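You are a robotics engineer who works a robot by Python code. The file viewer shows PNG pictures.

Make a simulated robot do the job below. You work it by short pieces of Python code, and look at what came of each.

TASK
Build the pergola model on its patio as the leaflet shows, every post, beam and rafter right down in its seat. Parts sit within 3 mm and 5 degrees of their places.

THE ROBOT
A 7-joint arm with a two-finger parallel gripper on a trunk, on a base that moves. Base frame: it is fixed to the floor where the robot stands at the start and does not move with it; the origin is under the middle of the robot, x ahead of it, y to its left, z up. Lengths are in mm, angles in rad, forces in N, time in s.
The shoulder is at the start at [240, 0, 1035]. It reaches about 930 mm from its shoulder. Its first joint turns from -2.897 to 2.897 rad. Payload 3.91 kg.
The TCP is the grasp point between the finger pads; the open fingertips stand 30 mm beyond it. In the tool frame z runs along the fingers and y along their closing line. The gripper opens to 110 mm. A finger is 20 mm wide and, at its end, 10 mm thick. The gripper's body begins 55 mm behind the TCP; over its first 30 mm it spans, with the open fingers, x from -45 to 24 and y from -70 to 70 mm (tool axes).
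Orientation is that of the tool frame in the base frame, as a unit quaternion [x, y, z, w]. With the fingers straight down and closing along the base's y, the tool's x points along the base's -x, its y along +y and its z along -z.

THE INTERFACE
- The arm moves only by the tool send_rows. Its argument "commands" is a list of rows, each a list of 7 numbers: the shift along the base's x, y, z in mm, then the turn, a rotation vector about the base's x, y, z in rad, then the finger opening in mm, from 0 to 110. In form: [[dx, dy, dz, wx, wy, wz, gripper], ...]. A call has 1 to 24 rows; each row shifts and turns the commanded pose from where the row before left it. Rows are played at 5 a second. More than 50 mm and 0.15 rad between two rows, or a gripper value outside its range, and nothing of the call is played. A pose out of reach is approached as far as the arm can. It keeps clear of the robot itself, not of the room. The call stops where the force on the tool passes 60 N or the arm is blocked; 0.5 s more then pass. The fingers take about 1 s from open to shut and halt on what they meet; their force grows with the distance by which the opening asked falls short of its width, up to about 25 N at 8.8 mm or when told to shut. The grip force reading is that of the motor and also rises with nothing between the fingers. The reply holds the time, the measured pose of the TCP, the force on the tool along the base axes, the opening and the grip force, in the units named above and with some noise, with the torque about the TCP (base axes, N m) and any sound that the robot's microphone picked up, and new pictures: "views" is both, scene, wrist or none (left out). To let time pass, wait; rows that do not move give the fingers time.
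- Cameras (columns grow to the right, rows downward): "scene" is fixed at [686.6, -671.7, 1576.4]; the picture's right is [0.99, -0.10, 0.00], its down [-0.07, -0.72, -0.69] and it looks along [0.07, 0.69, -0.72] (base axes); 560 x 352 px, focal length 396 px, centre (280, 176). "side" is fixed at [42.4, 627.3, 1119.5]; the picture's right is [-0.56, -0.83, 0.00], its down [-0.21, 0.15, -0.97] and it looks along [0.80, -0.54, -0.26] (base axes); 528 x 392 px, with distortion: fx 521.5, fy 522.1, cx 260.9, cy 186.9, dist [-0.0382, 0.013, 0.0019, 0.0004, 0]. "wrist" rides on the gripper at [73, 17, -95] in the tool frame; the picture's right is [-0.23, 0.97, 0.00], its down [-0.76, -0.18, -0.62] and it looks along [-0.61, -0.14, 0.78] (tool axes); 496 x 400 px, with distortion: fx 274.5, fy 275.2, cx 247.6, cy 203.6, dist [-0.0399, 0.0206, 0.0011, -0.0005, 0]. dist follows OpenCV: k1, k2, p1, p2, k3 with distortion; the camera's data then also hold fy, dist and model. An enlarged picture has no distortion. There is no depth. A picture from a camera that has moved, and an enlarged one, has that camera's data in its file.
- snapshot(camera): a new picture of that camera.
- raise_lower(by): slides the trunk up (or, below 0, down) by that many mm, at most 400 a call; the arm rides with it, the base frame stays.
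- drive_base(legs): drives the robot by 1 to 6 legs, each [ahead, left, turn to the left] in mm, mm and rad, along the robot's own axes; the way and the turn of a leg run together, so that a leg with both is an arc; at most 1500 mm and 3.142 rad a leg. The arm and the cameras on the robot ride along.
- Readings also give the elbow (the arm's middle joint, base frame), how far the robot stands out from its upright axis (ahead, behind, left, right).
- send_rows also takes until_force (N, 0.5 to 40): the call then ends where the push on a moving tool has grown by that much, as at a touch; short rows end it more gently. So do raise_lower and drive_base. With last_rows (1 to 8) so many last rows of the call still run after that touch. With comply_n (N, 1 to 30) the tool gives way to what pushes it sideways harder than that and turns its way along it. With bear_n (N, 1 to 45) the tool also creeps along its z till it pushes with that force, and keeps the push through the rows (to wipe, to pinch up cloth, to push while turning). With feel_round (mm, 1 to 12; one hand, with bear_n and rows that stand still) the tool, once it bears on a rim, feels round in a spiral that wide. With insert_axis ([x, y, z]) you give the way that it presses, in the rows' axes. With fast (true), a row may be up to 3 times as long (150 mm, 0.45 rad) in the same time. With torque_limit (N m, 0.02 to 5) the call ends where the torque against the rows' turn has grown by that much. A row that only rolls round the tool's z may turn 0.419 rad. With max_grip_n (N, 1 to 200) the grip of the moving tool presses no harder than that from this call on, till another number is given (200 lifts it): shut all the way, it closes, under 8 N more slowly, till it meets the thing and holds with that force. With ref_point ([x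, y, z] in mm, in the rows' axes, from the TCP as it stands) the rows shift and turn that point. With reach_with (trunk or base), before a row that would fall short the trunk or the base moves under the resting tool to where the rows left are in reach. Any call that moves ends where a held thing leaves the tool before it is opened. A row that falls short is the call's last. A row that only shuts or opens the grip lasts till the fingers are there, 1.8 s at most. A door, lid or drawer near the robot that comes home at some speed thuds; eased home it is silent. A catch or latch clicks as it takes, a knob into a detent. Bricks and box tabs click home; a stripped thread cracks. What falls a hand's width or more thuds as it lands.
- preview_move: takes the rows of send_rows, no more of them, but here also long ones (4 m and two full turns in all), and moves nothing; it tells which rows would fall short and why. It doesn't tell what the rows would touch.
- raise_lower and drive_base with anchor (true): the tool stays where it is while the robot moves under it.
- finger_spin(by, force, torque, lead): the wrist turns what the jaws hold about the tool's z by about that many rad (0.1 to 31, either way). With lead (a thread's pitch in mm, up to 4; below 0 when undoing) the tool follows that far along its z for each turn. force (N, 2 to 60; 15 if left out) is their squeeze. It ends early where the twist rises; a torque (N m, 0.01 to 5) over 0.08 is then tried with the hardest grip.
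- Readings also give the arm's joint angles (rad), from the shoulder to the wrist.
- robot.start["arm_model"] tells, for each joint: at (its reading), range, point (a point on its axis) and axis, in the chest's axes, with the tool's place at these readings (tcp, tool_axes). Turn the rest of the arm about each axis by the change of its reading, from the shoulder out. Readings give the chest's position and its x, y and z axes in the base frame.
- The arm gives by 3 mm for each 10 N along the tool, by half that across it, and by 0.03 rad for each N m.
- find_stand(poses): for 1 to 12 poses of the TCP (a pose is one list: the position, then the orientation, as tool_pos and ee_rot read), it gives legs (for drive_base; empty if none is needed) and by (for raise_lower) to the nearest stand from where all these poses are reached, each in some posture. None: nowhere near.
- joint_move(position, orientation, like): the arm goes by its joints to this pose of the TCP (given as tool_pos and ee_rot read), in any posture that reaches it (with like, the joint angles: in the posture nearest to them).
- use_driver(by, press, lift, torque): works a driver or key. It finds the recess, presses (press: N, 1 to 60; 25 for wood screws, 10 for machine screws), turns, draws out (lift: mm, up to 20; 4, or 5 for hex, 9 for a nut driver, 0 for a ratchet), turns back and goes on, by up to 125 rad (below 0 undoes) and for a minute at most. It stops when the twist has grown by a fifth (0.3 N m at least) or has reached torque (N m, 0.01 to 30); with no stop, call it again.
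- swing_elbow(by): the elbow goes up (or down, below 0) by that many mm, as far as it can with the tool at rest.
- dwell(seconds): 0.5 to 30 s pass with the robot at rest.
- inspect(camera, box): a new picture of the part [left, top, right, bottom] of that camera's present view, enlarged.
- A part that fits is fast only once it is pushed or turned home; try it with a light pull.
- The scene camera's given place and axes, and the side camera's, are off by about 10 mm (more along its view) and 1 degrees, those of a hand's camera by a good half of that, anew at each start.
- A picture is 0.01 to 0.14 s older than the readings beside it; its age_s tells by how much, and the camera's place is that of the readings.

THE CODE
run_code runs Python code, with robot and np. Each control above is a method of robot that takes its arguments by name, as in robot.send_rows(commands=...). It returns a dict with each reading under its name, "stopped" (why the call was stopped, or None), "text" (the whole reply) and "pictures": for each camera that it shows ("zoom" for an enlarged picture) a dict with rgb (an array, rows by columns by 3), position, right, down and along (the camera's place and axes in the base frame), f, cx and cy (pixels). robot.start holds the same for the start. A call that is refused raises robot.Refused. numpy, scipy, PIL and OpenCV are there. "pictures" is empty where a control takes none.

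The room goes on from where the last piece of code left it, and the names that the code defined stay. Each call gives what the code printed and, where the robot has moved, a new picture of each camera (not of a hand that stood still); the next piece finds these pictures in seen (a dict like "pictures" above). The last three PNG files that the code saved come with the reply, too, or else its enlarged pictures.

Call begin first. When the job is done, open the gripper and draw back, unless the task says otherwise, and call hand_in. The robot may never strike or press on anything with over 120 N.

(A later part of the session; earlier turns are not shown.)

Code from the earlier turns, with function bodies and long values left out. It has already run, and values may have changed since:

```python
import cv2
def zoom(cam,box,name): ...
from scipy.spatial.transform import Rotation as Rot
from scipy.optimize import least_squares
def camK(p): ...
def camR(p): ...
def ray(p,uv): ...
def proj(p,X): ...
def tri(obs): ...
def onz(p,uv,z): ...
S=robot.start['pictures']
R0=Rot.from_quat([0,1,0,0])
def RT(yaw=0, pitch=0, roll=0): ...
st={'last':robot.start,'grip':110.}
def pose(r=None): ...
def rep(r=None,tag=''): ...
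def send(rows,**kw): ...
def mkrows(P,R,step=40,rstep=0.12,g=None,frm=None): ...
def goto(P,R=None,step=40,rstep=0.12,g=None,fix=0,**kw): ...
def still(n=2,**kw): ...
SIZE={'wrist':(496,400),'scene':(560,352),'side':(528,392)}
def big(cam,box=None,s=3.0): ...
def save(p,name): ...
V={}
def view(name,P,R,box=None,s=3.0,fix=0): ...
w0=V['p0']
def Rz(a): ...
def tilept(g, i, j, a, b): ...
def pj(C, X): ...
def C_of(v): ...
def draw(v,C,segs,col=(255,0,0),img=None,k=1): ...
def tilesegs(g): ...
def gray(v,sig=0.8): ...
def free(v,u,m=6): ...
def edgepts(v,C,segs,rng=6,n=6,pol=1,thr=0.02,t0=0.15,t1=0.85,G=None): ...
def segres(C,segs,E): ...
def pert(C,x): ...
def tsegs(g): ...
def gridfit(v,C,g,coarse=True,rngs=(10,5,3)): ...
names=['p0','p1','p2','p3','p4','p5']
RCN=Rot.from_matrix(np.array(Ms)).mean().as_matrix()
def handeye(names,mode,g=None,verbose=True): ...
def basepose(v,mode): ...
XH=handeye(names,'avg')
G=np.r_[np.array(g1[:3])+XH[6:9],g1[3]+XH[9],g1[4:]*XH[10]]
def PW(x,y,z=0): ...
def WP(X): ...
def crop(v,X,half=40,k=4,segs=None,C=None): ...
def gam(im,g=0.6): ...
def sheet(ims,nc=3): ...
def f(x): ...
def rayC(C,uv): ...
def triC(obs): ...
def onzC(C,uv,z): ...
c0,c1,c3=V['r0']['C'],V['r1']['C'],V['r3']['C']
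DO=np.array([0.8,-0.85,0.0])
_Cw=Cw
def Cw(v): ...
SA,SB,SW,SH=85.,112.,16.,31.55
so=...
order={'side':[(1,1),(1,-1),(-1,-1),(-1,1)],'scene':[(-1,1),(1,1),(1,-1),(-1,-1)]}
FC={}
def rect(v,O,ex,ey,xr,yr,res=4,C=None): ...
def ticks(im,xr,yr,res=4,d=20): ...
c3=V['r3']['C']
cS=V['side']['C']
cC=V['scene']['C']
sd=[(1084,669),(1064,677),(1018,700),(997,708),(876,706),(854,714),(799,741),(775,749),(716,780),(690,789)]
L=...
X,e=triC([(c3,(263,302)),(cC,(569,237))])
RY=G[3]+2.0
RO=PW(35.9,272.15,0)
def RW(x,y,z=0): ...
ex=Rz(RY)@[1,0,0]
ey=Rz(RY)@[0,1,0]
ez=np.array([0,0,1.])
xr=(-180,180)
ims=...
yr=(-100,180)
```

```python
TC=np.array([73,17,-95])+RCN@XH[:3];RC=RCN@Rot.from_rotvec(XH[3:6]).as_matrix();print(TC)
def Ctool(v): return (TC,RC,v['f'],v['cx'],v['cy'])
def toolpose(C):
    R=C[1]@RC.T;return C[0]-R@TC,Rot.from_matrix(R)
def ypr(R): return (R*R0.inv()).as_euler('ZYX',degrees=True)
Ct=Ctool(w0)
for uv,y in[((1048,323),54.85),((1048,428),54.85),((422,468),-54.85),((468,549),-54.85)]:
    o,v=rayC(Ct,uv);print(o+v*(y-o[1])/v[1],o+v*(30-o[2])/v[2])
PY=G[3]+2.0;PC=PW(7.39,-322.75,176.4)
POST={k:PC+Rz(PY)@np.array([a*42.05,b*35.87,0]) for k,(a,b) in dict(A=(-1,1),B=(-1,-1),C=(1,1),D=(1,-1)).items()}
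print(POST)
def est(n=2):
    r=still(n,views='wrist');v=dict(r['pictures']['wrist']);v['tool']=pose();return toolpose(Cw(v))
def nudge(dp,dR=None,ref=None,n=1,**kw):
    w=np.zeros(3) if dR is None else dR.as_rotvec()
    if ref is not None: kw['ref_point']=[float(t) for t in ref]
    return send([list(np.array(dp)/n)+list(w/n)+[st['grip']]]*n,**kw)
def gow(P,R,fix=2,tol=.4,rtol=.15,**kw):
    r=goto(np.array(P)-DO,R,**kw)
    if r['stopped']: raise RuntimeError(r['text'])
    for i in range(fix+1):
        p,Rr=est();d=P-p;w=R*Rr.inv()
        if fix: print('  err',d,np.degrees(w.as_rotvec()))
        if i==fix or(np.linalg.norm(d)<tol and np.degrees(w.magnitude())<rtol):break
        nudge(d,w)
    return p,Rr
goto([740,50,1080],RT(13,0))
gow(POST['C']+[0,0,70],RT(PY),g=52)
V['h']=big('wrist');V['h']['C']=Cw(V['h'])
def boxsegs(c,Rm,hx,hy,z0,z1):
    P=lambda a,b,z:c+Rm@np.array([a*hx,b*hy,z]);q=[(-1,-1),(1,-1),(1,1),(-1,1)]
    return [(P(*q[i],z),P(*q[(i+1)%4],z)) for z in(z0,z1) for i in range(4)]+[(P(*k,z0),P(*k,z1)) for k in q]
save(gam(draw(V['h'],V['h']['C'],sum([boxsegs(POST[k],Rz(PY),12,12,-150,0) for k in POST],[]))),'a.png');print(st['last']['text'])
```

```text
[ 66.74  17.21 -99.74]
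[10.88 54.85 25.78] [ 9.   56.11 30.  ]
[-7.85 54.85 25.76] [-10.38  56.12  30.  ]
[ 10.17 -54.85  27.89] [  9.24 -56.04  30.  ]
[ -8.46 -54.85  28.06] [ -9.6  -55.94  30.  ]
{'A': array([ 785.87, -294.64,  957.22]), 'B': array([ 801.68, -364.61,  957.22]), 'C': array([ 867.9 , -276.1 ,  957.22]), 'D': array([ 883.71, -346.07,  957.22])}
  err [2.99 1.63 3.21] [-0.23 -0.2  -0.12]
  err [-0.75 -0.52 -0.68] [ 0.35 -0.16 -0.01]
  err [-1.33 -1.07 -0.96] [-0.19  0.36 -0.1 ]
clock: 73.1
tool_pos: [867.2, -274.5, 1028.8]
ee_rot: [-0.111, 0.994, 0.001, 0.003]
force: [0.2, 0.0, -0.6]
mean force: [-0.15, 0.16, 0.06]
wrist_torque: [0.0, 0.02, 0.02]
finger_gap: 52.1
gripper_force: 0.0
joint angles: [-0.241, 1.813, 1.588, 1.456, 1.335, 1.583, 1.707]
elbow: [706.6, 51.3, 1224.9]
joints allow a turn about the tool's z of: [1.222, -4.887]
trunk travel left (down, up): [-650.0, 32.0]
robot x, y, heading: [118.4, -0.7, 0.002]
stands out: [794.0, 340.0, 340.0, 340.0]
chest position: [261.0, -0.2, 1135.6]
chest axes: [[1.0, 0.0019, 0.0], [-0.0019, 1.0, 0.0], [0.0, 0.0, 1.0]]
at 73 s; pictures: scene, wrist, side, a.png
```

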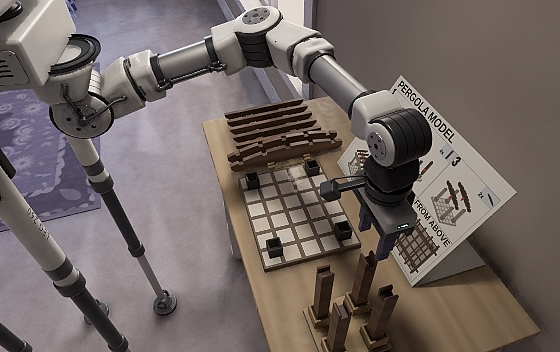

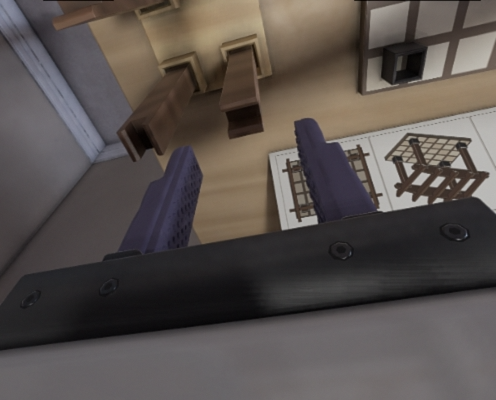

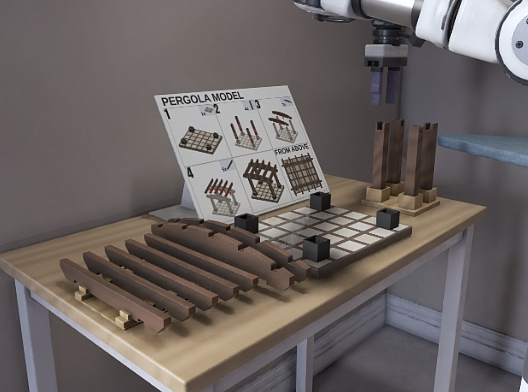

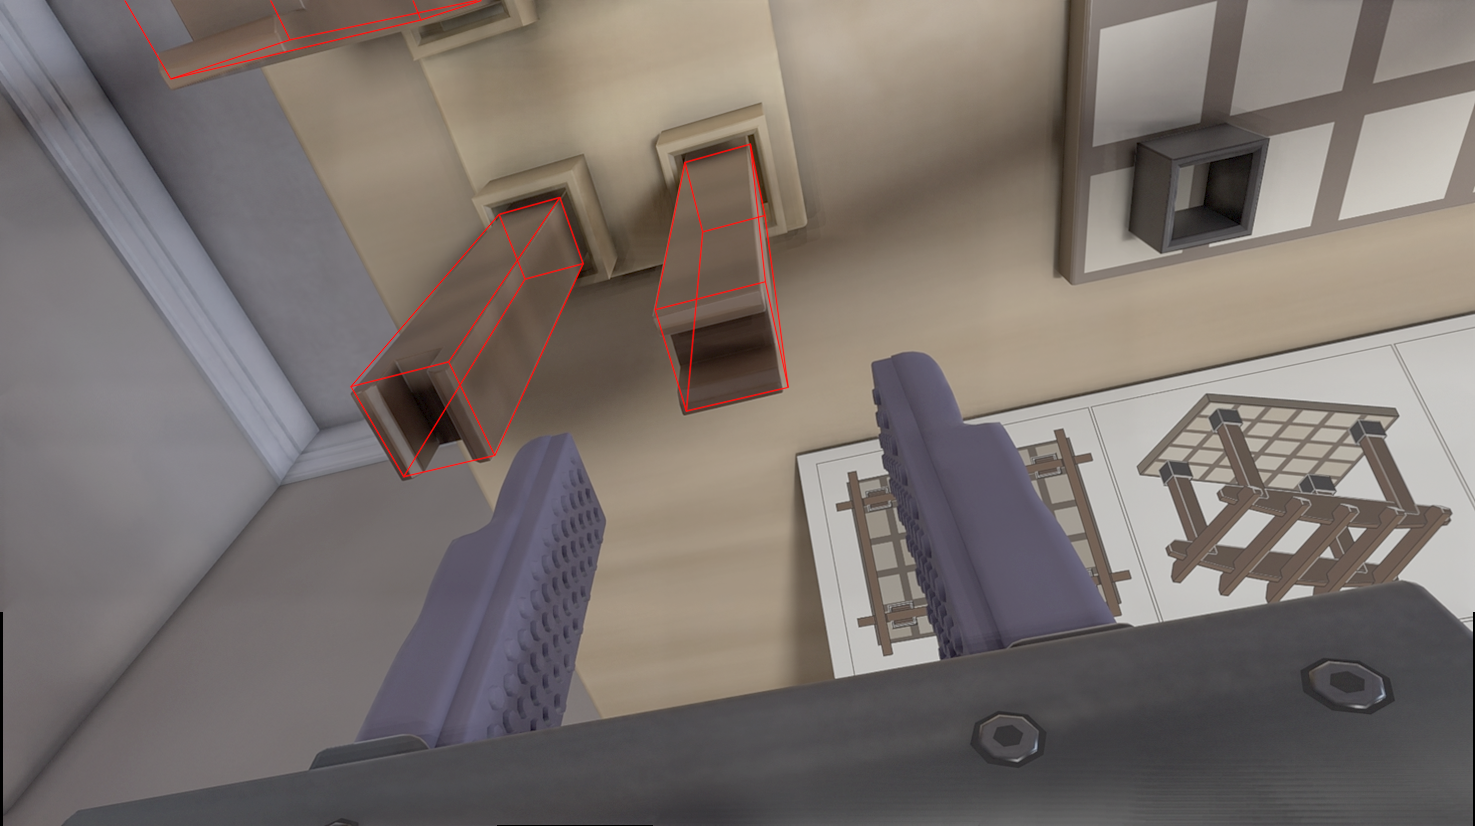

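```python
def zoomv(box=(124,0,372,200),cam='wrist'):
    z=dict(robot.inspect(camera=cam,box=list(box))['pictures']['zoom']);z['cx']-=.5;z['cy']-=.5;z['cam']=cam;z['tool']=pose();z['nomask']=False
    return z
def vis(box=(124,0,372,200)):
    z=zoomv(box);C,E,rms=gridfit(z,Cw(z),G,False,(5,2));return toolpose(C),toolpose(Cw(z)),z
goto([800,-150,1060],RT(G[3]),g=110)
goto(PW(10,0,200)-DO,RT(G[3]))
P0=None
def show(tag):
    global P0
    (p,R),(p2,R2),z=vis()
    if P0 is None:P0=p
    print(tag,'vis',p-P0,ypr(R),'| avg',p2+0-P0,ypr(R2),'| rd',pose()[0]+DO-P0)
still(2);show('start')
still(2);show('still')
for d in([.5,0,0],[.5,0,0],[.5,0,0],[-.5,0,0],[-.5,0,0],[-.5,0,0],[0,1,0],[0,1,0],[0,-1,0],[0,-1,0],[0,0,-1],[0,0,-1],[0,0,-5],[0,0,-5],[0,0,-5],[0,0,-5]):
    nudge(d);still(2);show(str(d))
```

```text
start vis [0. 0. 0.] [10.51  0.15  0.02] | avg [ 1.2 -0.4  0.2] [10.55  0.19  0.1 ] | rd [ 1.08  0.27 -0.41]
still vis [ 0.09 -0.1   0.11] [10.52  0.15  0.02] | avg [ 1.26 -0.49  0.3 ] [10.56  0.18  0.1 ] | rd [ 1.18  0.17 -0.31]
[0.5, 0, 0] vis [ 0.1  -0.09  0.1 ] [10.52  0.15  0.02] | avg [ 1.26 -0.5   0.3 ] [10.56  0.19  0.09] | rd [ 1.18  0.17 -0.31]
[0.5, 0, 0] vis [ 0.1  -0.09  0.1 ] [10.52  0.15  0.02] | avg [ 1.21 -0.5   0.3 ] [10.56  0.19  0.09] | rd [ 1.08  0.17 -0.31]
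[0.5, 0, 0] vis [ 1.08 -0.15  0.04] [10.52  0.15  0.01] | avg [ 2.54 -0.77  1.22] [10.54  0.08  0.06] | rd [ 2.18 -0.63  1.29]
[-0.5, 0, 0] vis [ 0.02 -0.08  0.09] [10.51  0.14  0.02] | avg [ 1.11 -1.62  0.05] [10.59  0.13  0.04] | rd [ 0.38 -2.13 -0.21]
[-0.5, 0, 0] vis [ 0.07 -0.06  1.14] [10.52  0.15  0.02] | avg [ 1.2  -0.84  0.4 ] [10.53  0.21 -0.  ] | rd [ 1.18 -0.43 -0.11]
[-0.5, 0, 0] vis [-1.37  0.09  1.01] [10.52  0.14  0.01] | avg [-0.04 -0.61  0.64] [10.58  0.15 -0.01] | rd [-0.12 -0.53  0.29]
[0, 1, 0] vis [-1.28  1.09 -0.02] [10.51  0.14  0.  ] | avg [-0.03  0.85 -0.59] [10.56  0.18  0.09] | rd [ 0.18  0.97 -0.91]
[0, 1, 0] vis [-1.17  2.09  0.01] [10.51  0.15  0.01] | avg [-0.87  0.77 -1.07] [10.5   0.17  0.04] | rd [-1.22  0.87 -1.41]
[0, -1, 0] vis [-1.36  0.13  0.  ] [10.52  0.15  0.02] | avg [-1.25 -0.97 -0.06] [10.5   0.14  0.04] | rd [-1.72 -1.63 -0.51]
[0, -1, 0] vis [-0.49 -0.89 -0.05] [10.52  0.15  0.01] | avg [ 0.13 -1.33  0.61] [10.53  0.1   0.06] | rd [-0.12 -1.63  0.59]
[0, 0, -1] vis [-0.52 -0.93 -1.05] [10.51  0.15  0.01] | avg [ 0.33 -1.94 -0.37] [10.5   0.16  0.03] | rd [ 0.38 -1.63 -0.31]
[0, 0, -1] vis [-0.53 -0.95 -2.06] [10.52  0.15  0.01] | avg [ 1.23 -1.23 -2.12] [10.49  0.16  0.04] | rd [ 1.28 -0.53 -3.31]
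[0, 0, -5] vis [-0.59 -0.97 -7.02] [10.51  0.14  0.  ] | avg [ 0.66 -2.65 -7.09] [10.49  0.18  0.08] | rd [ 0.98 -3.53 -6.91]
[0, 0, -5] vis [ -0.49  -0.02 -11.88] [10.51  0.15  0.01] | avg [  0.98  -1.18 -11.88] [10.59  0.18  0.02] | rd [  0.98  -1.33 -11.21]
[0, 0, -5] vis [ -0.52  -0.87 -16.55] [10.52  0.14  0.01] | avg [  0.57  -1.36 -17.03] [10.51  0.18  0.05] | rd [  0.18  -1.33 -16.51]
[0, 0, -5] vis [ -1.39  -0.59 -22.55] [10.52  0.15  0.  ] | avg [  0.08  -2.2  -22.74] [10.59  0.13 -0.07] | rd [  0.18  -1.73 -23.01]
at 94 s; pictures: scene, wrist, side, 416_zoom.png, 419_zoom.png, 422_zoom.png
```

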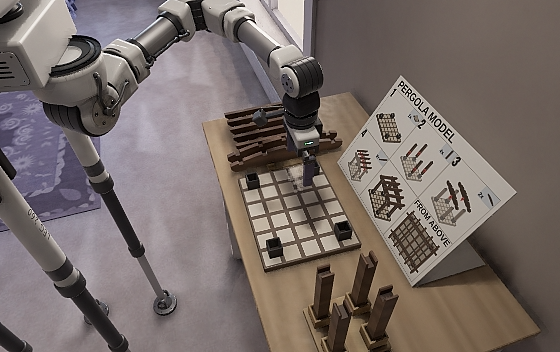

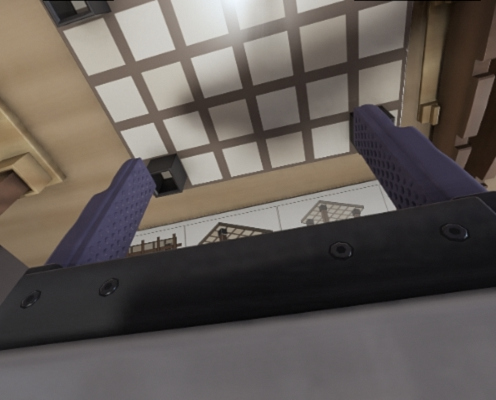

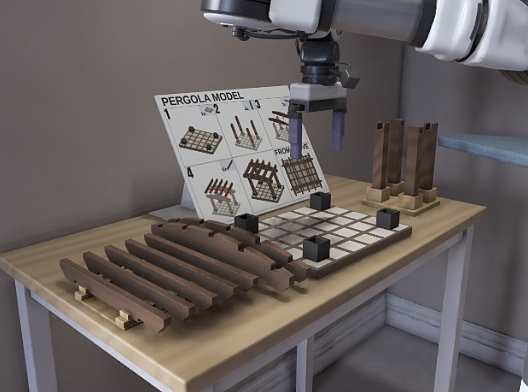

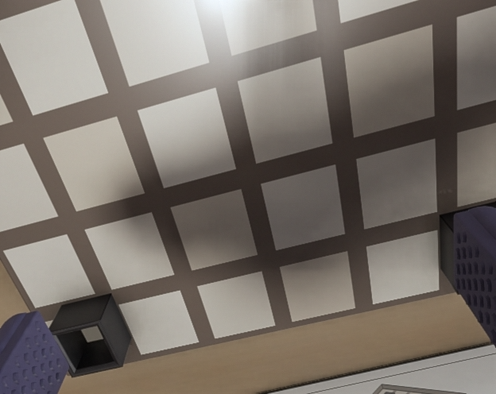

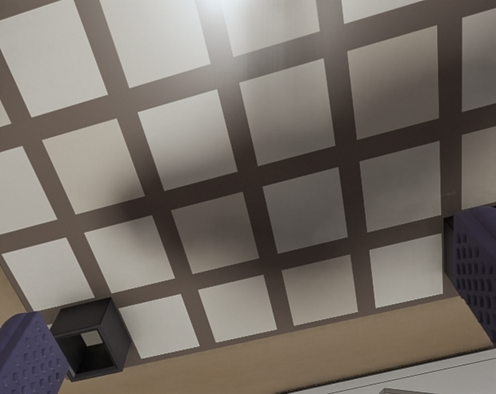

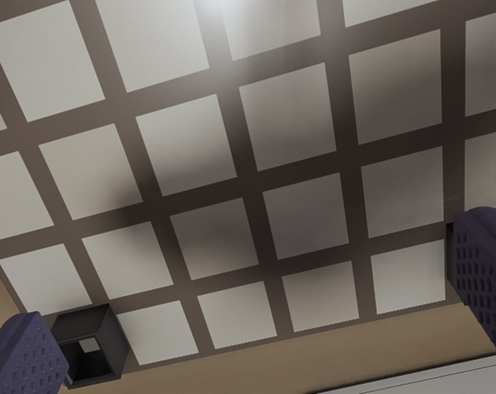

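```python
DO=np.array([0.2,-0.4,0.0])
def grip(g,n=2,**kw):
    return send([[0]*6+[g]]*n,**kw)
def gow(P,R,fix=1,tol=1.0,rtol=.3,**kw):
    r=goto(np.array(P)-DO,R,**kw)
    if r['stopped']: raise RuntimeError(r['text'])
    for i in range(fix+1):
        p,Rr=est();d=P-p;w=R*Rr.inv()
        print('  err',d,np.degrees(w.as_rotvec()))
        big_d=np.linalg.norm(d)>tol;big_w=np.degrees(w.magnitude())>rtol
        if i==fix or not(big_d or big_w):break
        nudge(d*(1 if np.linalg.norm(d)>2 else .7),w if big_w else None)
    return p,Rr
def line(d,step=10,**kw):
    d=np.array(d,float);n=int(max(1,np.ceil(np.linalg.norm(d)/step)))
    rows=[list(d/n)+[0,0,0,st['grip']]]*n
    while rows:
        r=send(rows[:24],**kw);rows=rows[24:]
        if r['stopped']:break
    return r
goto([800,-100,1060],RT(PY),g=52)
goto(POST['C']+[0,0,90],RT(PY))
p,R=gow(POST['C']+[0,0,45],RT(PY),fix=2)
line(POST['C']+[0,0,-20]-p,until_force=8);rep()
p,R=est();print(p-POST['C'],ypr(R))
V['h']=big('wrist',[120,0,380,260]);V['h']['C']=Cw(V['h'])
save(gam(draw(V['h'],V['h']['C'],sum([boxsegs(POST[k],Rz(PY),12,12,-150,0) for k in POST],[]))),'a.png')
```

```text
err [-0.43  0.4   1.34] [ 0.2   0.13 -0.02]
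  err [-0.86 -0.01  0.53] [ 0.19  0.22 -0.11]
  err [-0.76  0.28 -0.84] [-0.35  0.1   0.49]
 pos [ 867.3 -275.2  937.5] ypr [12.17 -0.15  0.33] F [ 0.6 -0.2 -0.1] T [0.0, -0.02, 0.03] gap 51.9 gf 0.1 stop None
[  0.99  -0.43 -19.57] [12.27 -0.14  0.25]
at 104 s; pictures: scene, wrist, side, a.png
```

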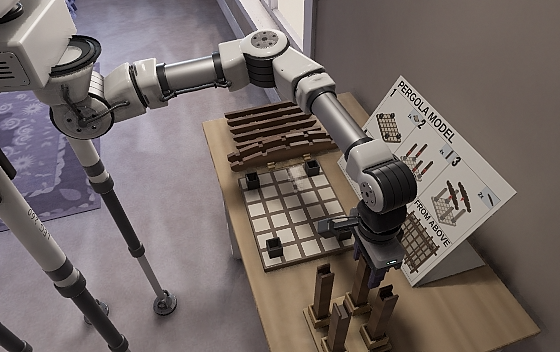

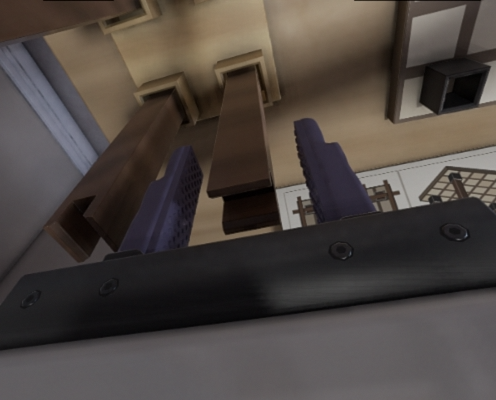

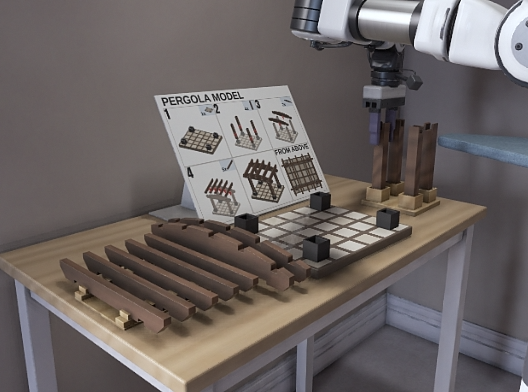

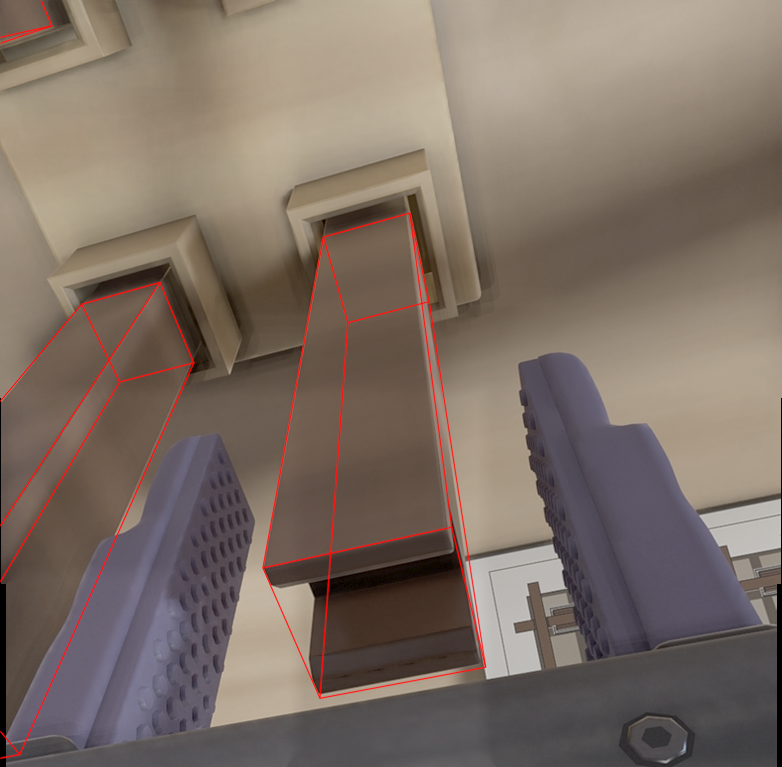

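```python
grip(32,3);grip(22,3);rep();grip(0,4);rep()
line([0,0,45],step=5,until_force=6);rep()
if not st['last']['stopped']:
    line([0,0,165],step=25);still(5);rep();print(st['last']['mean force'])
    V['h']=big('wrist',[120,0,380,260]);save(gam(V['h']['rgb']),'a.png')
```

```text
pos [ 867.6 -275.2  937.5] ypr [12.17 -0.14  0.22] F [-0.2 -0.6 -0.8] T [-0.04, 0.0, 0.0] gap 23.9 gf 5.5 stop None
 pos [ 867.6 -275.2  937.5] ypr [12.17 -0.14  0.22] F [ 0.2 -1.2  0.2] T [0.01, 0.05, 0.03] gap 23.7 gf 24.4 stop None
 pos [ 869.3 -277.3  982.7] ypr [12.17 -0.14  0.22] F [-0.6 -0.7 -0.7] T [-0.01, 0.04, 0.01] gap 23.7 gf 24.1 stop None
 pos [ 866.7 -276.2 1149.5] ypr [12.17 -0.14  0.22] F [ 0.5  1.  -0.5] T [0.02, 0.01, 0.02] gap 23.7 gf 24.2 stop None
[0.04, 0.07, -0.66]
at 112 s; pictures: scene, wrist, side, a.png
```

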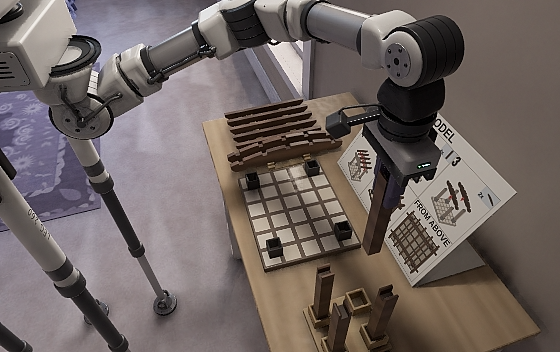

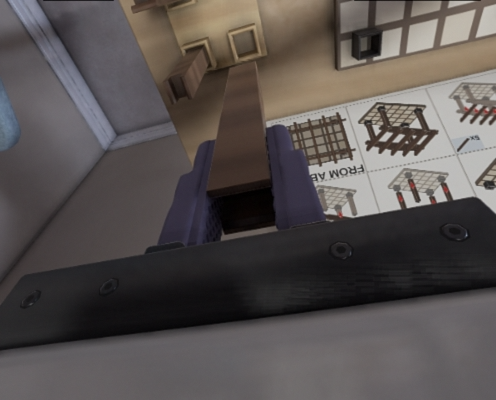

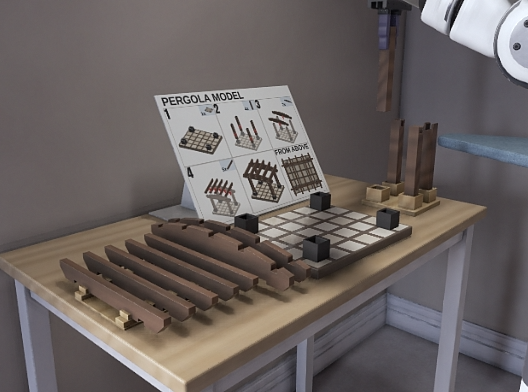

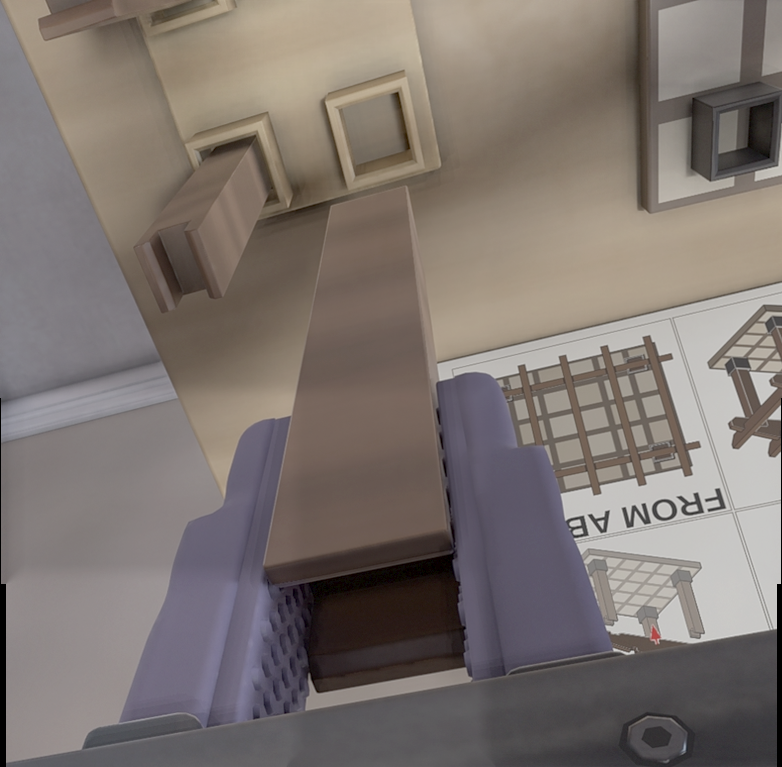

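```python
def fixedC(v):
    v['C']=(FC[v['cam']][0],FC[v['cam']][1],v['f'],v['cx'],v['cy']);return v
def rawC(cam):
    p=S[cam];return (FC[cam][0],FC[cam][1],p['f'],p['cx'],p['cy'])
def lookat(cam,Xs,pad=8,s=5.0):
    u=pj(rawC(cam),np.array(Xs));W,H=SIZE[cam]
    b=[max(0,u[:,0].min()-pad),max(0,u[:,1].min()-pad),min(W,u[:,0].max()+pad),min(H,u[:,1].max()+pad)]
    return fixedC(big(cam,b,s))
def wview(box=[60,0,420,220],s=3.0):
    v=big('wrist',box,s);v['C'],E,rms=gridfit(v,Cw(v),G,False,(6,3,2));v['tp']=toolpose(v['C'])
    print('wview',len(E),round(rms,3),'vis-avg',v['C'][0]-Cw(v)[0],'tool(patio)',WP(v['tp'][0]),ypr(v['tp'][1])-[G[3],0,0]);return v
goto(PW(85,112,365)-DO,RT(G[3]))
goto(PW(85,112,230)-DO,RT(G[3]),step=25);still(3);rep()
vw=wview();vs=lookat('side',[PW(85,112,0),PW(85,112,260)],25);vc=lookat('scene',[PW(85,112,0),PW(85,112,260)],25)
p,R=vw['tp'];Rm=R.as_matrix()
sg=boxsegs(p+Rm@[1,0,0],Rm,11.8,11.8,-19.6,167)+boxsegs(PW(85,112,0),Rz(G[3]),16,16,0,SH)
save(gam(draw(vw,vw['C'],sg)),'a.png');save(gam(draw(vs,vs['C'],sg)),'b.png');save(gam(draw(vc,vc['C'],sg)),'c.png')
```

```text
pos [ 831.6  121.8 1006.2] ypr [10.67  0.23  0.02] F [-0.2 -0.3 -0.5] T [0.01, -0.07, -0.02] gap 23.7 gf 24.5 stop None
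wview 237 0.137 vis-avg [-1.01 -0.9  -0.05] tool(patio) [ 85.78 110.69 226.14] [-0.02  0.24  0.04]
at 117 s; pictures: scene, wrist, side, a.png, b.png, c.png
```

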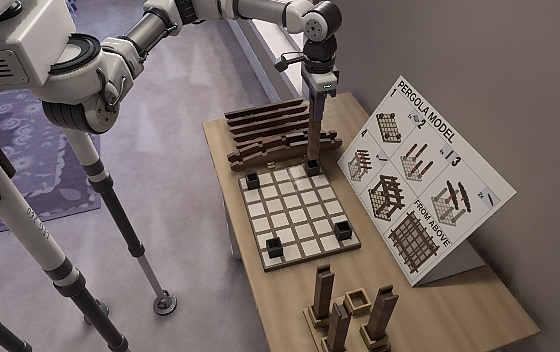

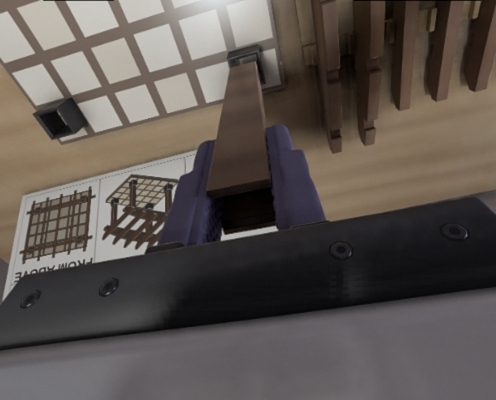

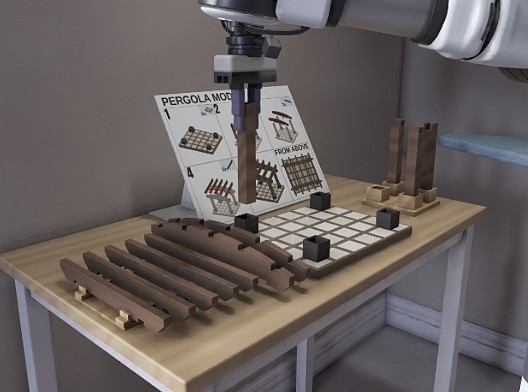

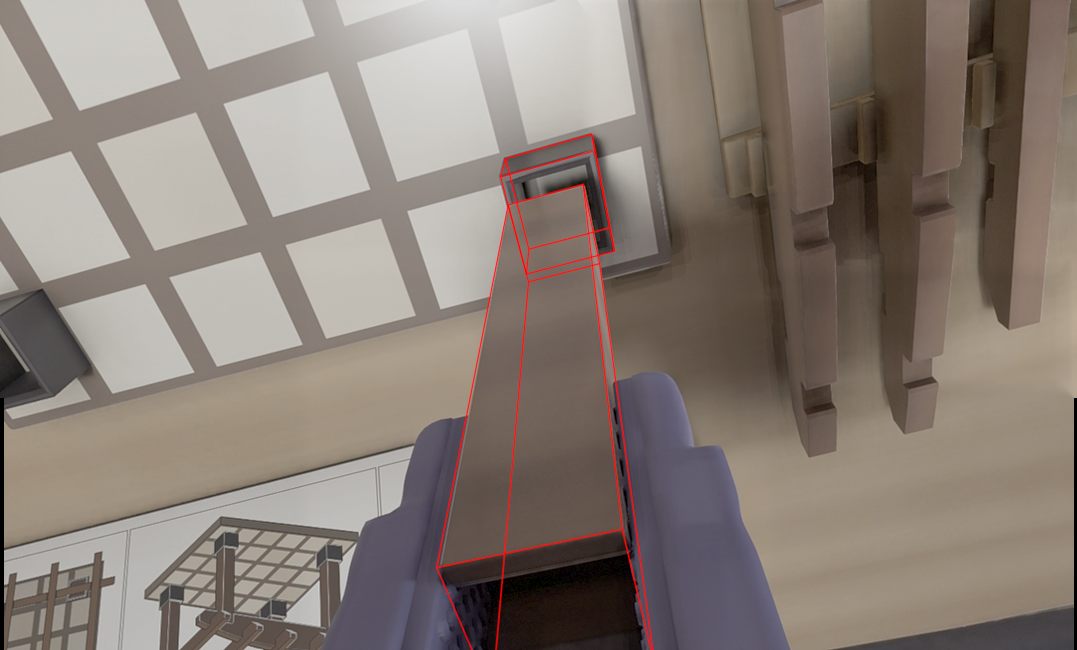

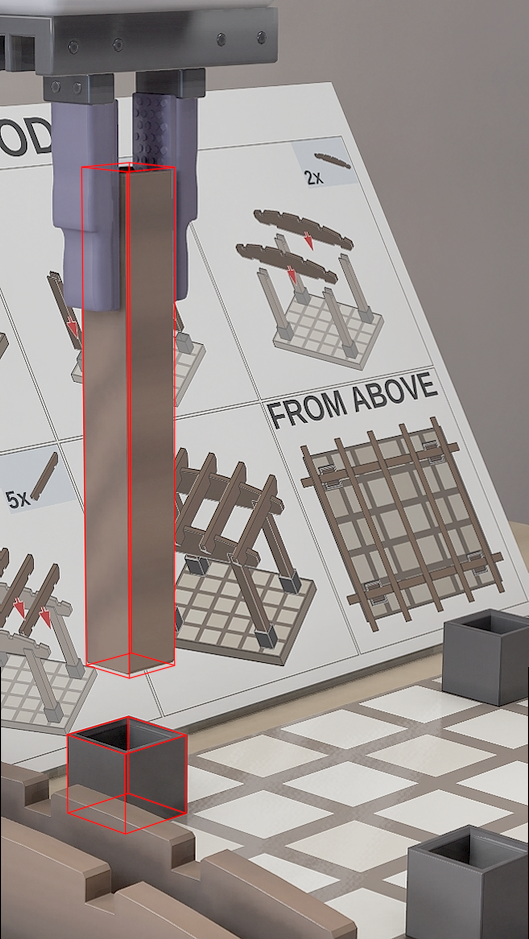

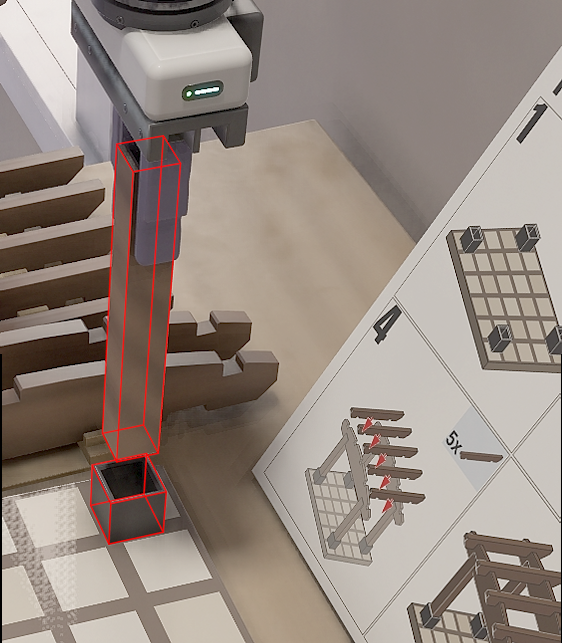

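```python
PLEN=185.5;PH=11.7
def postsegs(x,zb):
    xb,yb,yt,w=x;xt=xb
    a=np.array([xb+w,yb-w,zb]);b=np.array([xb+w,yb+w,zb]);c=np.array([xb-w,yb+w,zb])
    up=np.array([0,yt-yb,-110.])
    return [(a,b),(a,a+up),(c,c+up)]
def fitpost(v,zb,x0=(0.5,0,0,PH)):
    v['nomask']=True;C=Ctool(v);x=np.array(x0,float)
    for rng in(7,3):
        sg=postsegs(x,zb);E=edgepts(v,C,sg,rng,n=25,pol=0,t0=.08,t1=.92,thr=.01)
        s=least_squares(lambda x:np.r_[segres(C,postsegs(x,zb),E),(x[3]-PH)*5],x,loss='cauchy',f_scale=.5);x=s.x
    v['nomask']=False
    print('  post in hand',x,'inl',int((np.abs(s.fun)<1).sum()),'/',len(s.fun));return x
def footerr(sx,sy,zb,x0=(0.5,0,0,PH),show=None):
    v=wview();x=fitpost(v,zb,x0);p,R=v['tp'];f=WP(p+R.apply([x[0],x[1],zb]))
    print('  foot',f-[sx*SA,sy*SB,0])
    if show:
        o=crop(v,p+R.apply([x[0],x[1],zb]),30);C=o['C'];Ct=(TC,RC,*C[2:])
        im=draw(o,Ct,postsegs(x,zb));save(gam(np.hstack([o['rgb'],im])),show)
    return f,x,v
def align_post(sx,sy,zb,h=SH+5,it=4,tol=.6):
    for i in range(it):
        f,x,v=footerr(sx,sy,zb,show='a.png');e=np.array([sx*SA,sy*SB,h])-f
        if np.abs(e[:2]).max()<tol and abs(e[2])<2:break
        if i==it-1:break
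        line(Rz(G[3])@e,step=6,until_force=5);still(2)
        if st['last']['stopped']:rep();break
    return f,x,v
ZB=166.
f_,x_,v_=align_post(1,1,ZB)
vs=lookat('side',[PW(85,112,0),PW(85,112,80)],25,6);save(gam(vs['rgb']),'b.png')
```

```text
wview 237 0.135 vis-avg [-1.01 -0.89 -0.06] tool(patio) [ 85.78 110.69 226.13] [-0.02  0.24  0.04]
  post in hand [ 1.21  0.22  0.4  11.74] inl 71 / 74
  foot [-1.12 -0.97 60.14]
wview 221 0.097 vis-avg [-0.31 -0.62  0.71] tool(patio) [ 86.05 110.52 204.59] [-0.03  0.24  0.05]
  post in hand [ 1.23  0.28  0.35 11.73] inl 67 / 73
  foot [-0.88 -1.04 38.6 ]
wview 215 0.081 vis-avg [-0.84 -0.3   0.21] tool(patio) [ 88.11 112.48 202.33] [-0.03  0.25  0.04]
  post in hand [ 1.11  0.17  0.38 11.76] inl 68 / 74
  foot [ 1.27  0.76 36.34]
wview 220 0.086 vis-avg [-0.01 -0.84  0.75] tool(patio) [ 86.58 110.84 202.18] [-0.02  0.24  0.05]
  post in hand [ 1.17  0.27  0.34 11.74] inl 67 / 74
  foot [-0.28 -0.75 36.19]
at 121 s; pictures: scene, wrist, side, a.png, b.png
```

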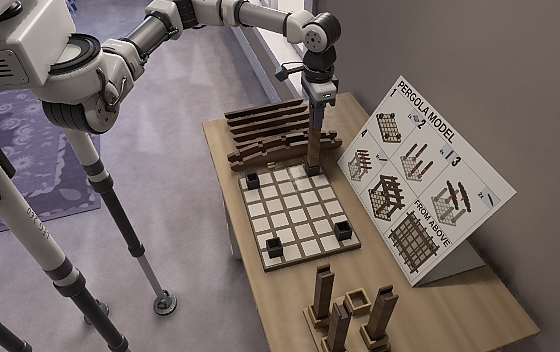

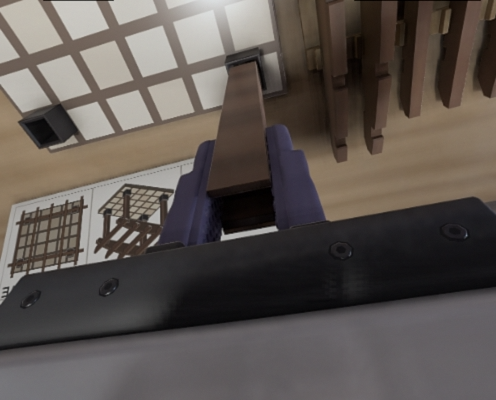

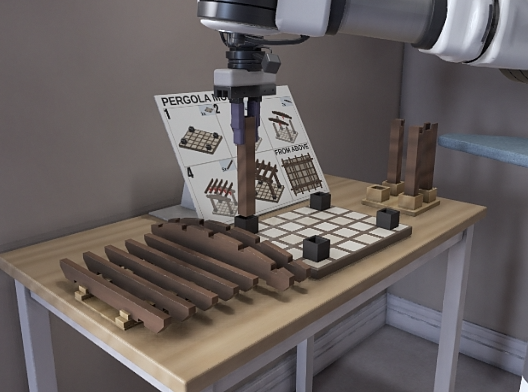

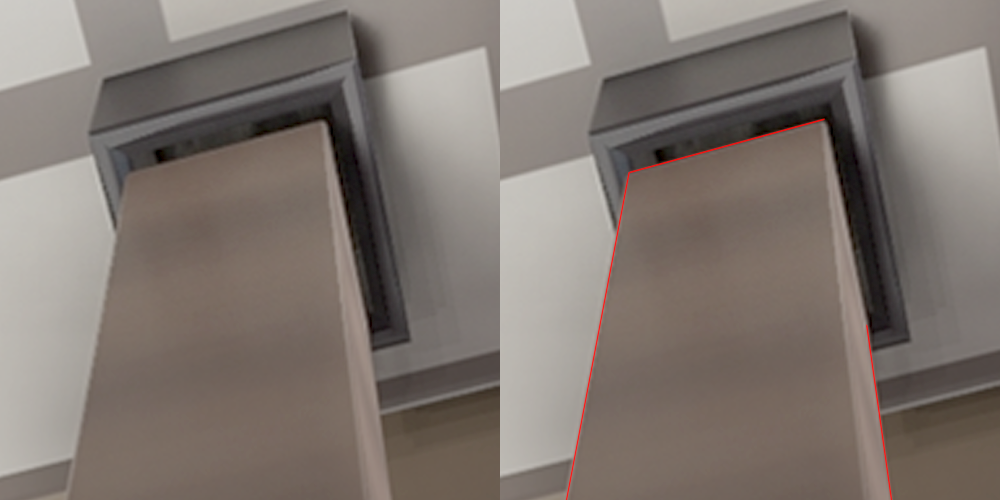

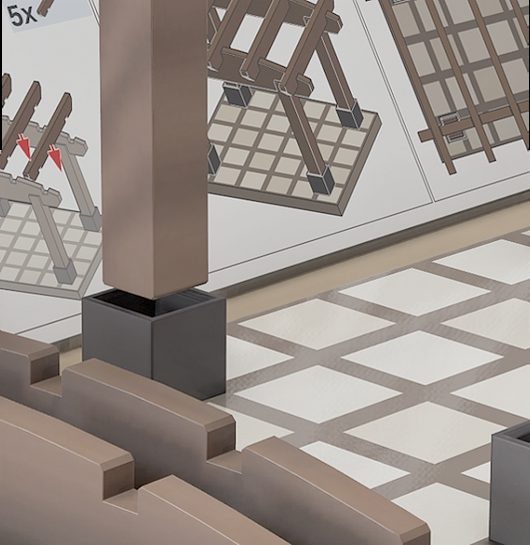

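```python
r=line(Rz(G[3])@np.array([0.1,0.3,-14]),step=2,until_force=5);rep()
if not r['stopped']:
    still(3);print(st['last']['mean force'])
    r=line([0,0,-26],step=2,until_force=5);rep();print(r['text'])
still(4);rep();print(st['last']['mean force'])
v=wview();p,R=v['tp'];print('foot',WP(p+R.apply([x_[0],x_[1],ZB])))
vs=lookat('side',[PW(85,112,0),PW(85,112,220)],25,5);save(gam(vs['rgb']),'b.png')
```

```text
pos [829.9 121.5 969.5] ypr [10.67 -0.11 -0.01] F [ 1.6 -0.5  0. ] T [0.0, -0.26, 0.07] gap 23.7 gf 24.4 stop None
[1.5, 0.14, -0.19]
 pos [830.7 121.9 946.7] ypr [10.67  0.23  0.02] F [0.  0.2 0.4] T [-0.01, -0.03, 0.01] gap 23.7 gf 24.4 stop stopped in row 13: the force on the tool changed by as much as was asked; the commanded pose now lies on the row's line, as far along as the tool got
clock: 127.8
tool_pos: [830.7, 121.9, 946.7]
ee_rot: [-0.093, 0.996, 0.0, -0.002]
force: [0.0, 0.2, 0.4]
wrist_torque: [-0.01, -0.03, 0.01]
finger_gap: 23.7
gripper_force: 24.4
joint angles: [-1.182, 1.649, 1.59, 1.862, 1.497, 1.532, 2.278]
elbow: [527.5, 322.5, 1162.6]
joints allow a turn about the tool's z of: [0.698, -5.411]
trunk travel left (down, up): [-651.0, 31.0]
robot x, y, heading: [118.4, -0.7, 0.002]
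stands out: [762.0, 340.0, 388.0, 340.0]
chest position: [259.5, -0.2, 1136.3]
chest axes: [[1.0, 0.0019, 0.0001], [-0.0019, 1.0, 0.0], [-0.0001, 0.0, 1.0]]
stopped in row 13: the force on the tool changed by as much as was asked; the commanded pose now lies on the row's line, as far along as the tool got
 pos [830.7 121.9 946.7] ypr [10.67  0.23  0.02] F [-0.3  0.2 -0.8] T [0.03, -0.04, -0.02] gap 23.7 gf 24.5 stop None
[0.1, 0.07, 0.33]
wview 211 0.093 vis-avg [-0.84 -0.32 -0.19] tool(patio) [ 85.25 111.87 165.97] [-0.03  0.2   0.02]
foot [ 83.5  112.18  -0.03]
at 129 s; pictures: scene, wrist, side, b.png
```

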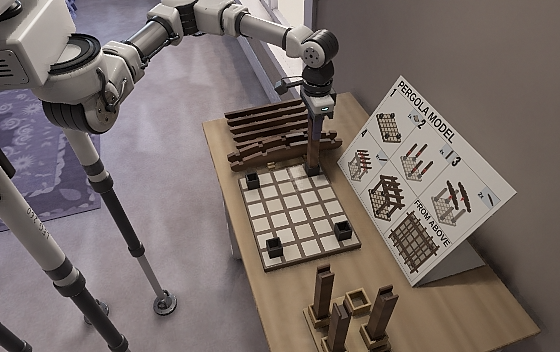

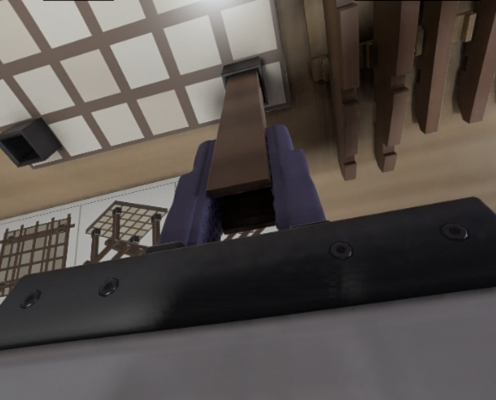

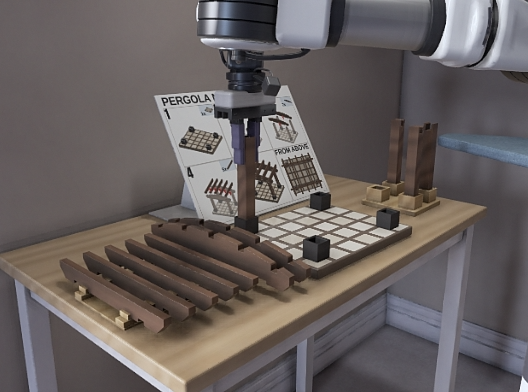

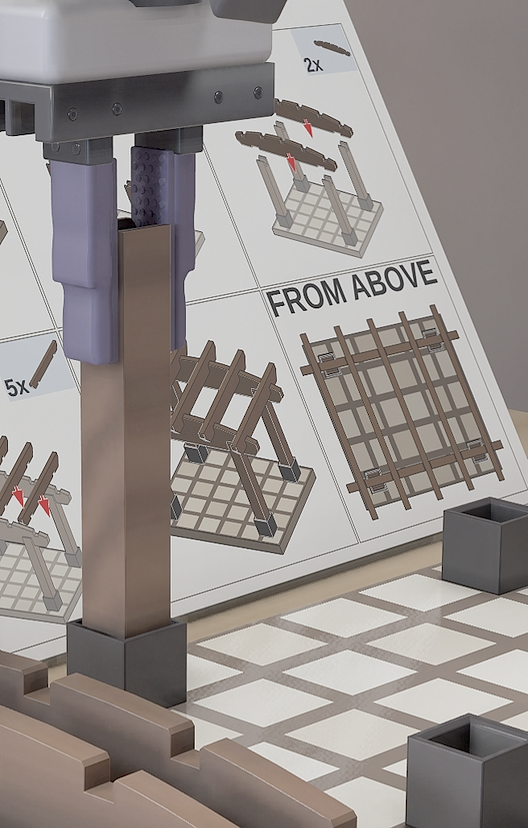

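```python
def release(g=46,up=75):
    grip(27,4);grip(g,3);r=line([0,0,up],step=10,until_force=5);rep(tag='released');return r
def pick_post(k,yaw):
    p,R=pose()
    if p[2]<1040: line([0,0,1040-p[2]],step=25)
    goto(POST[k]+[0,0,90]-DO,RT(yaw),g=50)
    p,R=gow(POST[k]+[0,0,45],RT(yaw),fix=1)
    r=line(POST[k]+[0,0,-20]-p,until_force=6);rep(tag='down')
    assert not r['stopped']
    p,R=est();print(p-POST[k],ypr(R))
    v=big('wrist',[120,0,380,260]);v['C']=Cw(v)
    save(gam(draw(v,v['C'],boxsegs(POST[k],Rz(PY),PH,PH,-150,0))),'c.png')
def lift_post():
    grip(32,3);grip(22,3);grip(0,4);rep(tag='closed');assert 22<st['last']['finger_gap']<25
    r=line([0,0,45],step=5,until_force=6);rep(tag='lift');assert not r['stopped']
    line([0,0,175],step=25);still(4);print(st['last']['mean force'])
release()
pick_post('B',PY)
```

```text
released pos [ 830.   122.7 1019.7] ypr [10.67  0.19  0.48] F [ 0.4 -0.5 -0.7] T [0.01, 0.03, 0.02] gap 45.7 gf 0.0 stop None
  err [ 0.23 -0.36  1.11] [ 0.29 -0.14  0.41]
  err [-0.42  0.3  -1.16] [-0.34 -0.03 -0.08]
down pos [ 799.2 -364.6  937.3] ypr [12.74 -0.15  0.33] F [-0.2  0.3  0.8] T [0.01, -0.01, -0.03] gap 49.7 gf 0.0 stop None
[ -1.97  -0.68 -19.58] [12.81 -0.05  0.3 ]
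at 145 s; pictures: scene, wrist, side, c.png
```

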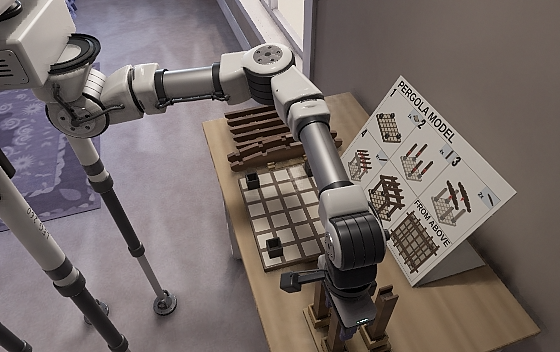

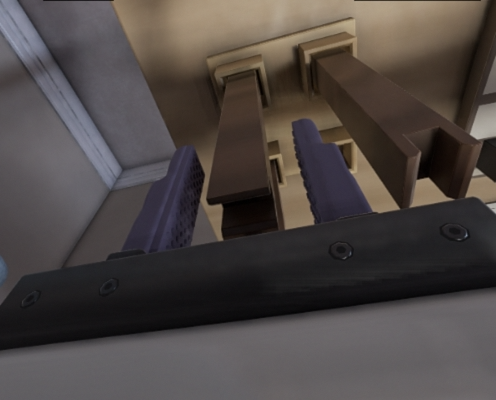

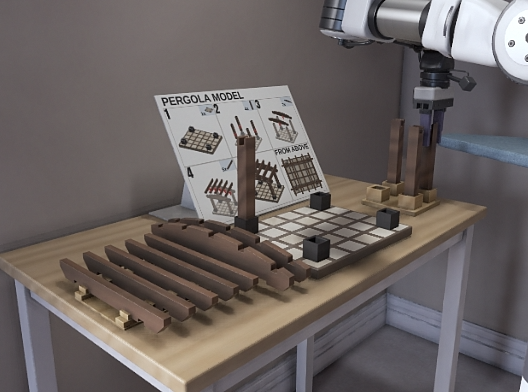

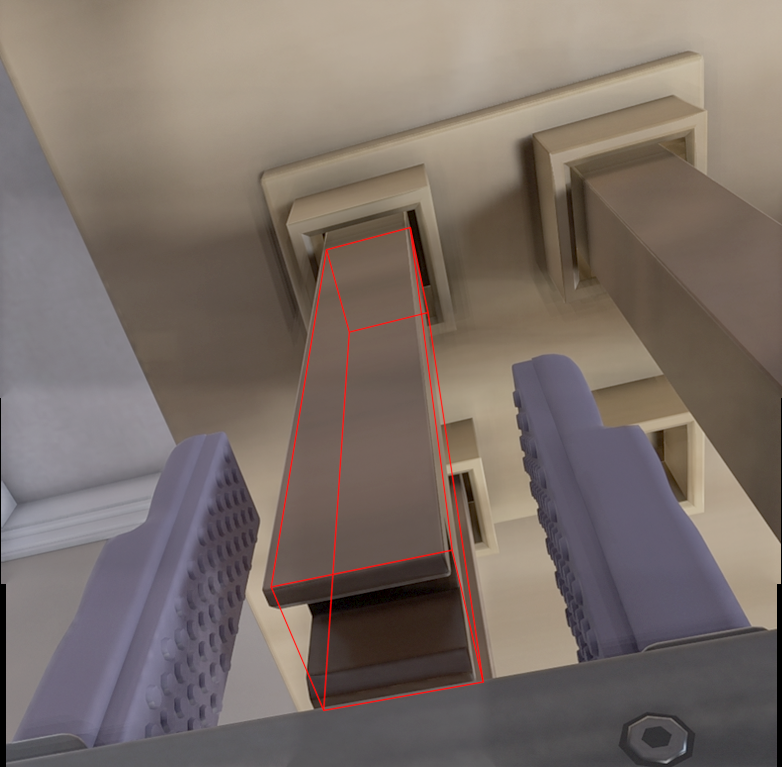

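```python
nudge([1.9,0.2,0]);still(2)
lift_post()
def carry_post(sx,sy):
    p,R=pose();z=max(p[2],PW(0,0,375)[2])
    P=PW(sx*SA,sy*SB,0);goto([P[0]-DO[0],P[1]-DO[1],z],RT(G[3]),step=30)
    goto(PW(sx*SA,sy*SB,222)-DO,RT(G[3]),step=25);still(3);rep()
def align_post(sx,sy,zb,h=SH+5,it=4,tol=.8):
    for i in range(it):
        f,x,v=footerr(sx,sy,zb,show='a.png');e=np.array([sx*SA,sy*SB,h])-f
        if np.abs(e[:2]).max()<tol and abs(e[2])<2:break
        if i==it-1:break
        if i>0: e[:2]*=.6
        line(Rz(G[3])@e,step=6,until_force=5)
        if st['last']['stopped']:rep();break
        still(2)
    return f,x,v
carry_post(1,-1)
f_,x_,v_=align_post(1,-1,ZB)
vs=lookat('side',[PW(85,-112,0),PW(85,-112,80)],25,6);save(gam(vs['rgb']),'b.png')
```

```text
closed pos [ 802.7 -364.2  937.7] ypr [12.74 -0.14  0.22] F [-0.4  0.2  0.7] T [-0.01, -0.05, 0.02] gap 23.5 gf 24.5 stop None
lift pos [ 801.2 -362.9  983.8] ypr [12.74 -0.14  0.22] F [-0.8  0.4 -0.9] T [0.04, -0.01, -0.02] gap 23.5 gf 24.8 stop None
[0.09, -0.06, -0.73]
 pos [ 871.9  -98.4 1000.3] ypr [10.78 -0.23 -0.02] F [-0.7  0.  -0.8] T [-0.03, 0.03, -0.01] gap 23.5 gf 24.0 stop None
wview 140 0.078 vis-avg [-0.87  0.11  0.19] tool(patio) [  85.29 -112.01  219.69] [ 0.06 -0.23 -0.19]
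  post in hand [ 0.58  0.57 -0.05 11.81] inl 69 / 74
  foot [ 0.37  0.02 53.69]
wview 139 0.09 vis-avg [-0.35  0.33  0.26] tool(patio) [  84.79 -110.02  202.58] [ 0.06 -0.24 -0.18]
  post in hand [ 0.45  0.23  0.11 11.94] inl 56 / 73
  foot [ 0.04  1.69 36.58]
wview 139 0.073 vis-avg [-0.58  0.02 -0.08] tool(patio) [  84.52 -111.    202.34] [ 0.06 -0.25 -0.18]
  post in hand [ 0.64  0.46  0.31 11.74] inl 61 / 74
  foot [-0.39  0.95 36.34]
wview 139 0.074 vis-avg [-0.63  0.04 -0.12] tool(patio) [  84.49 -110.98  202.36] [ 0.06 -0.26 -0.18]
  post in hand [ 0.65  0.45  0.32 11.74] inl 61 / 74
  foot [-0.42  0.96 36.35]
at 163 s; pictures: scene, wrist, side, a.png, b.png
```

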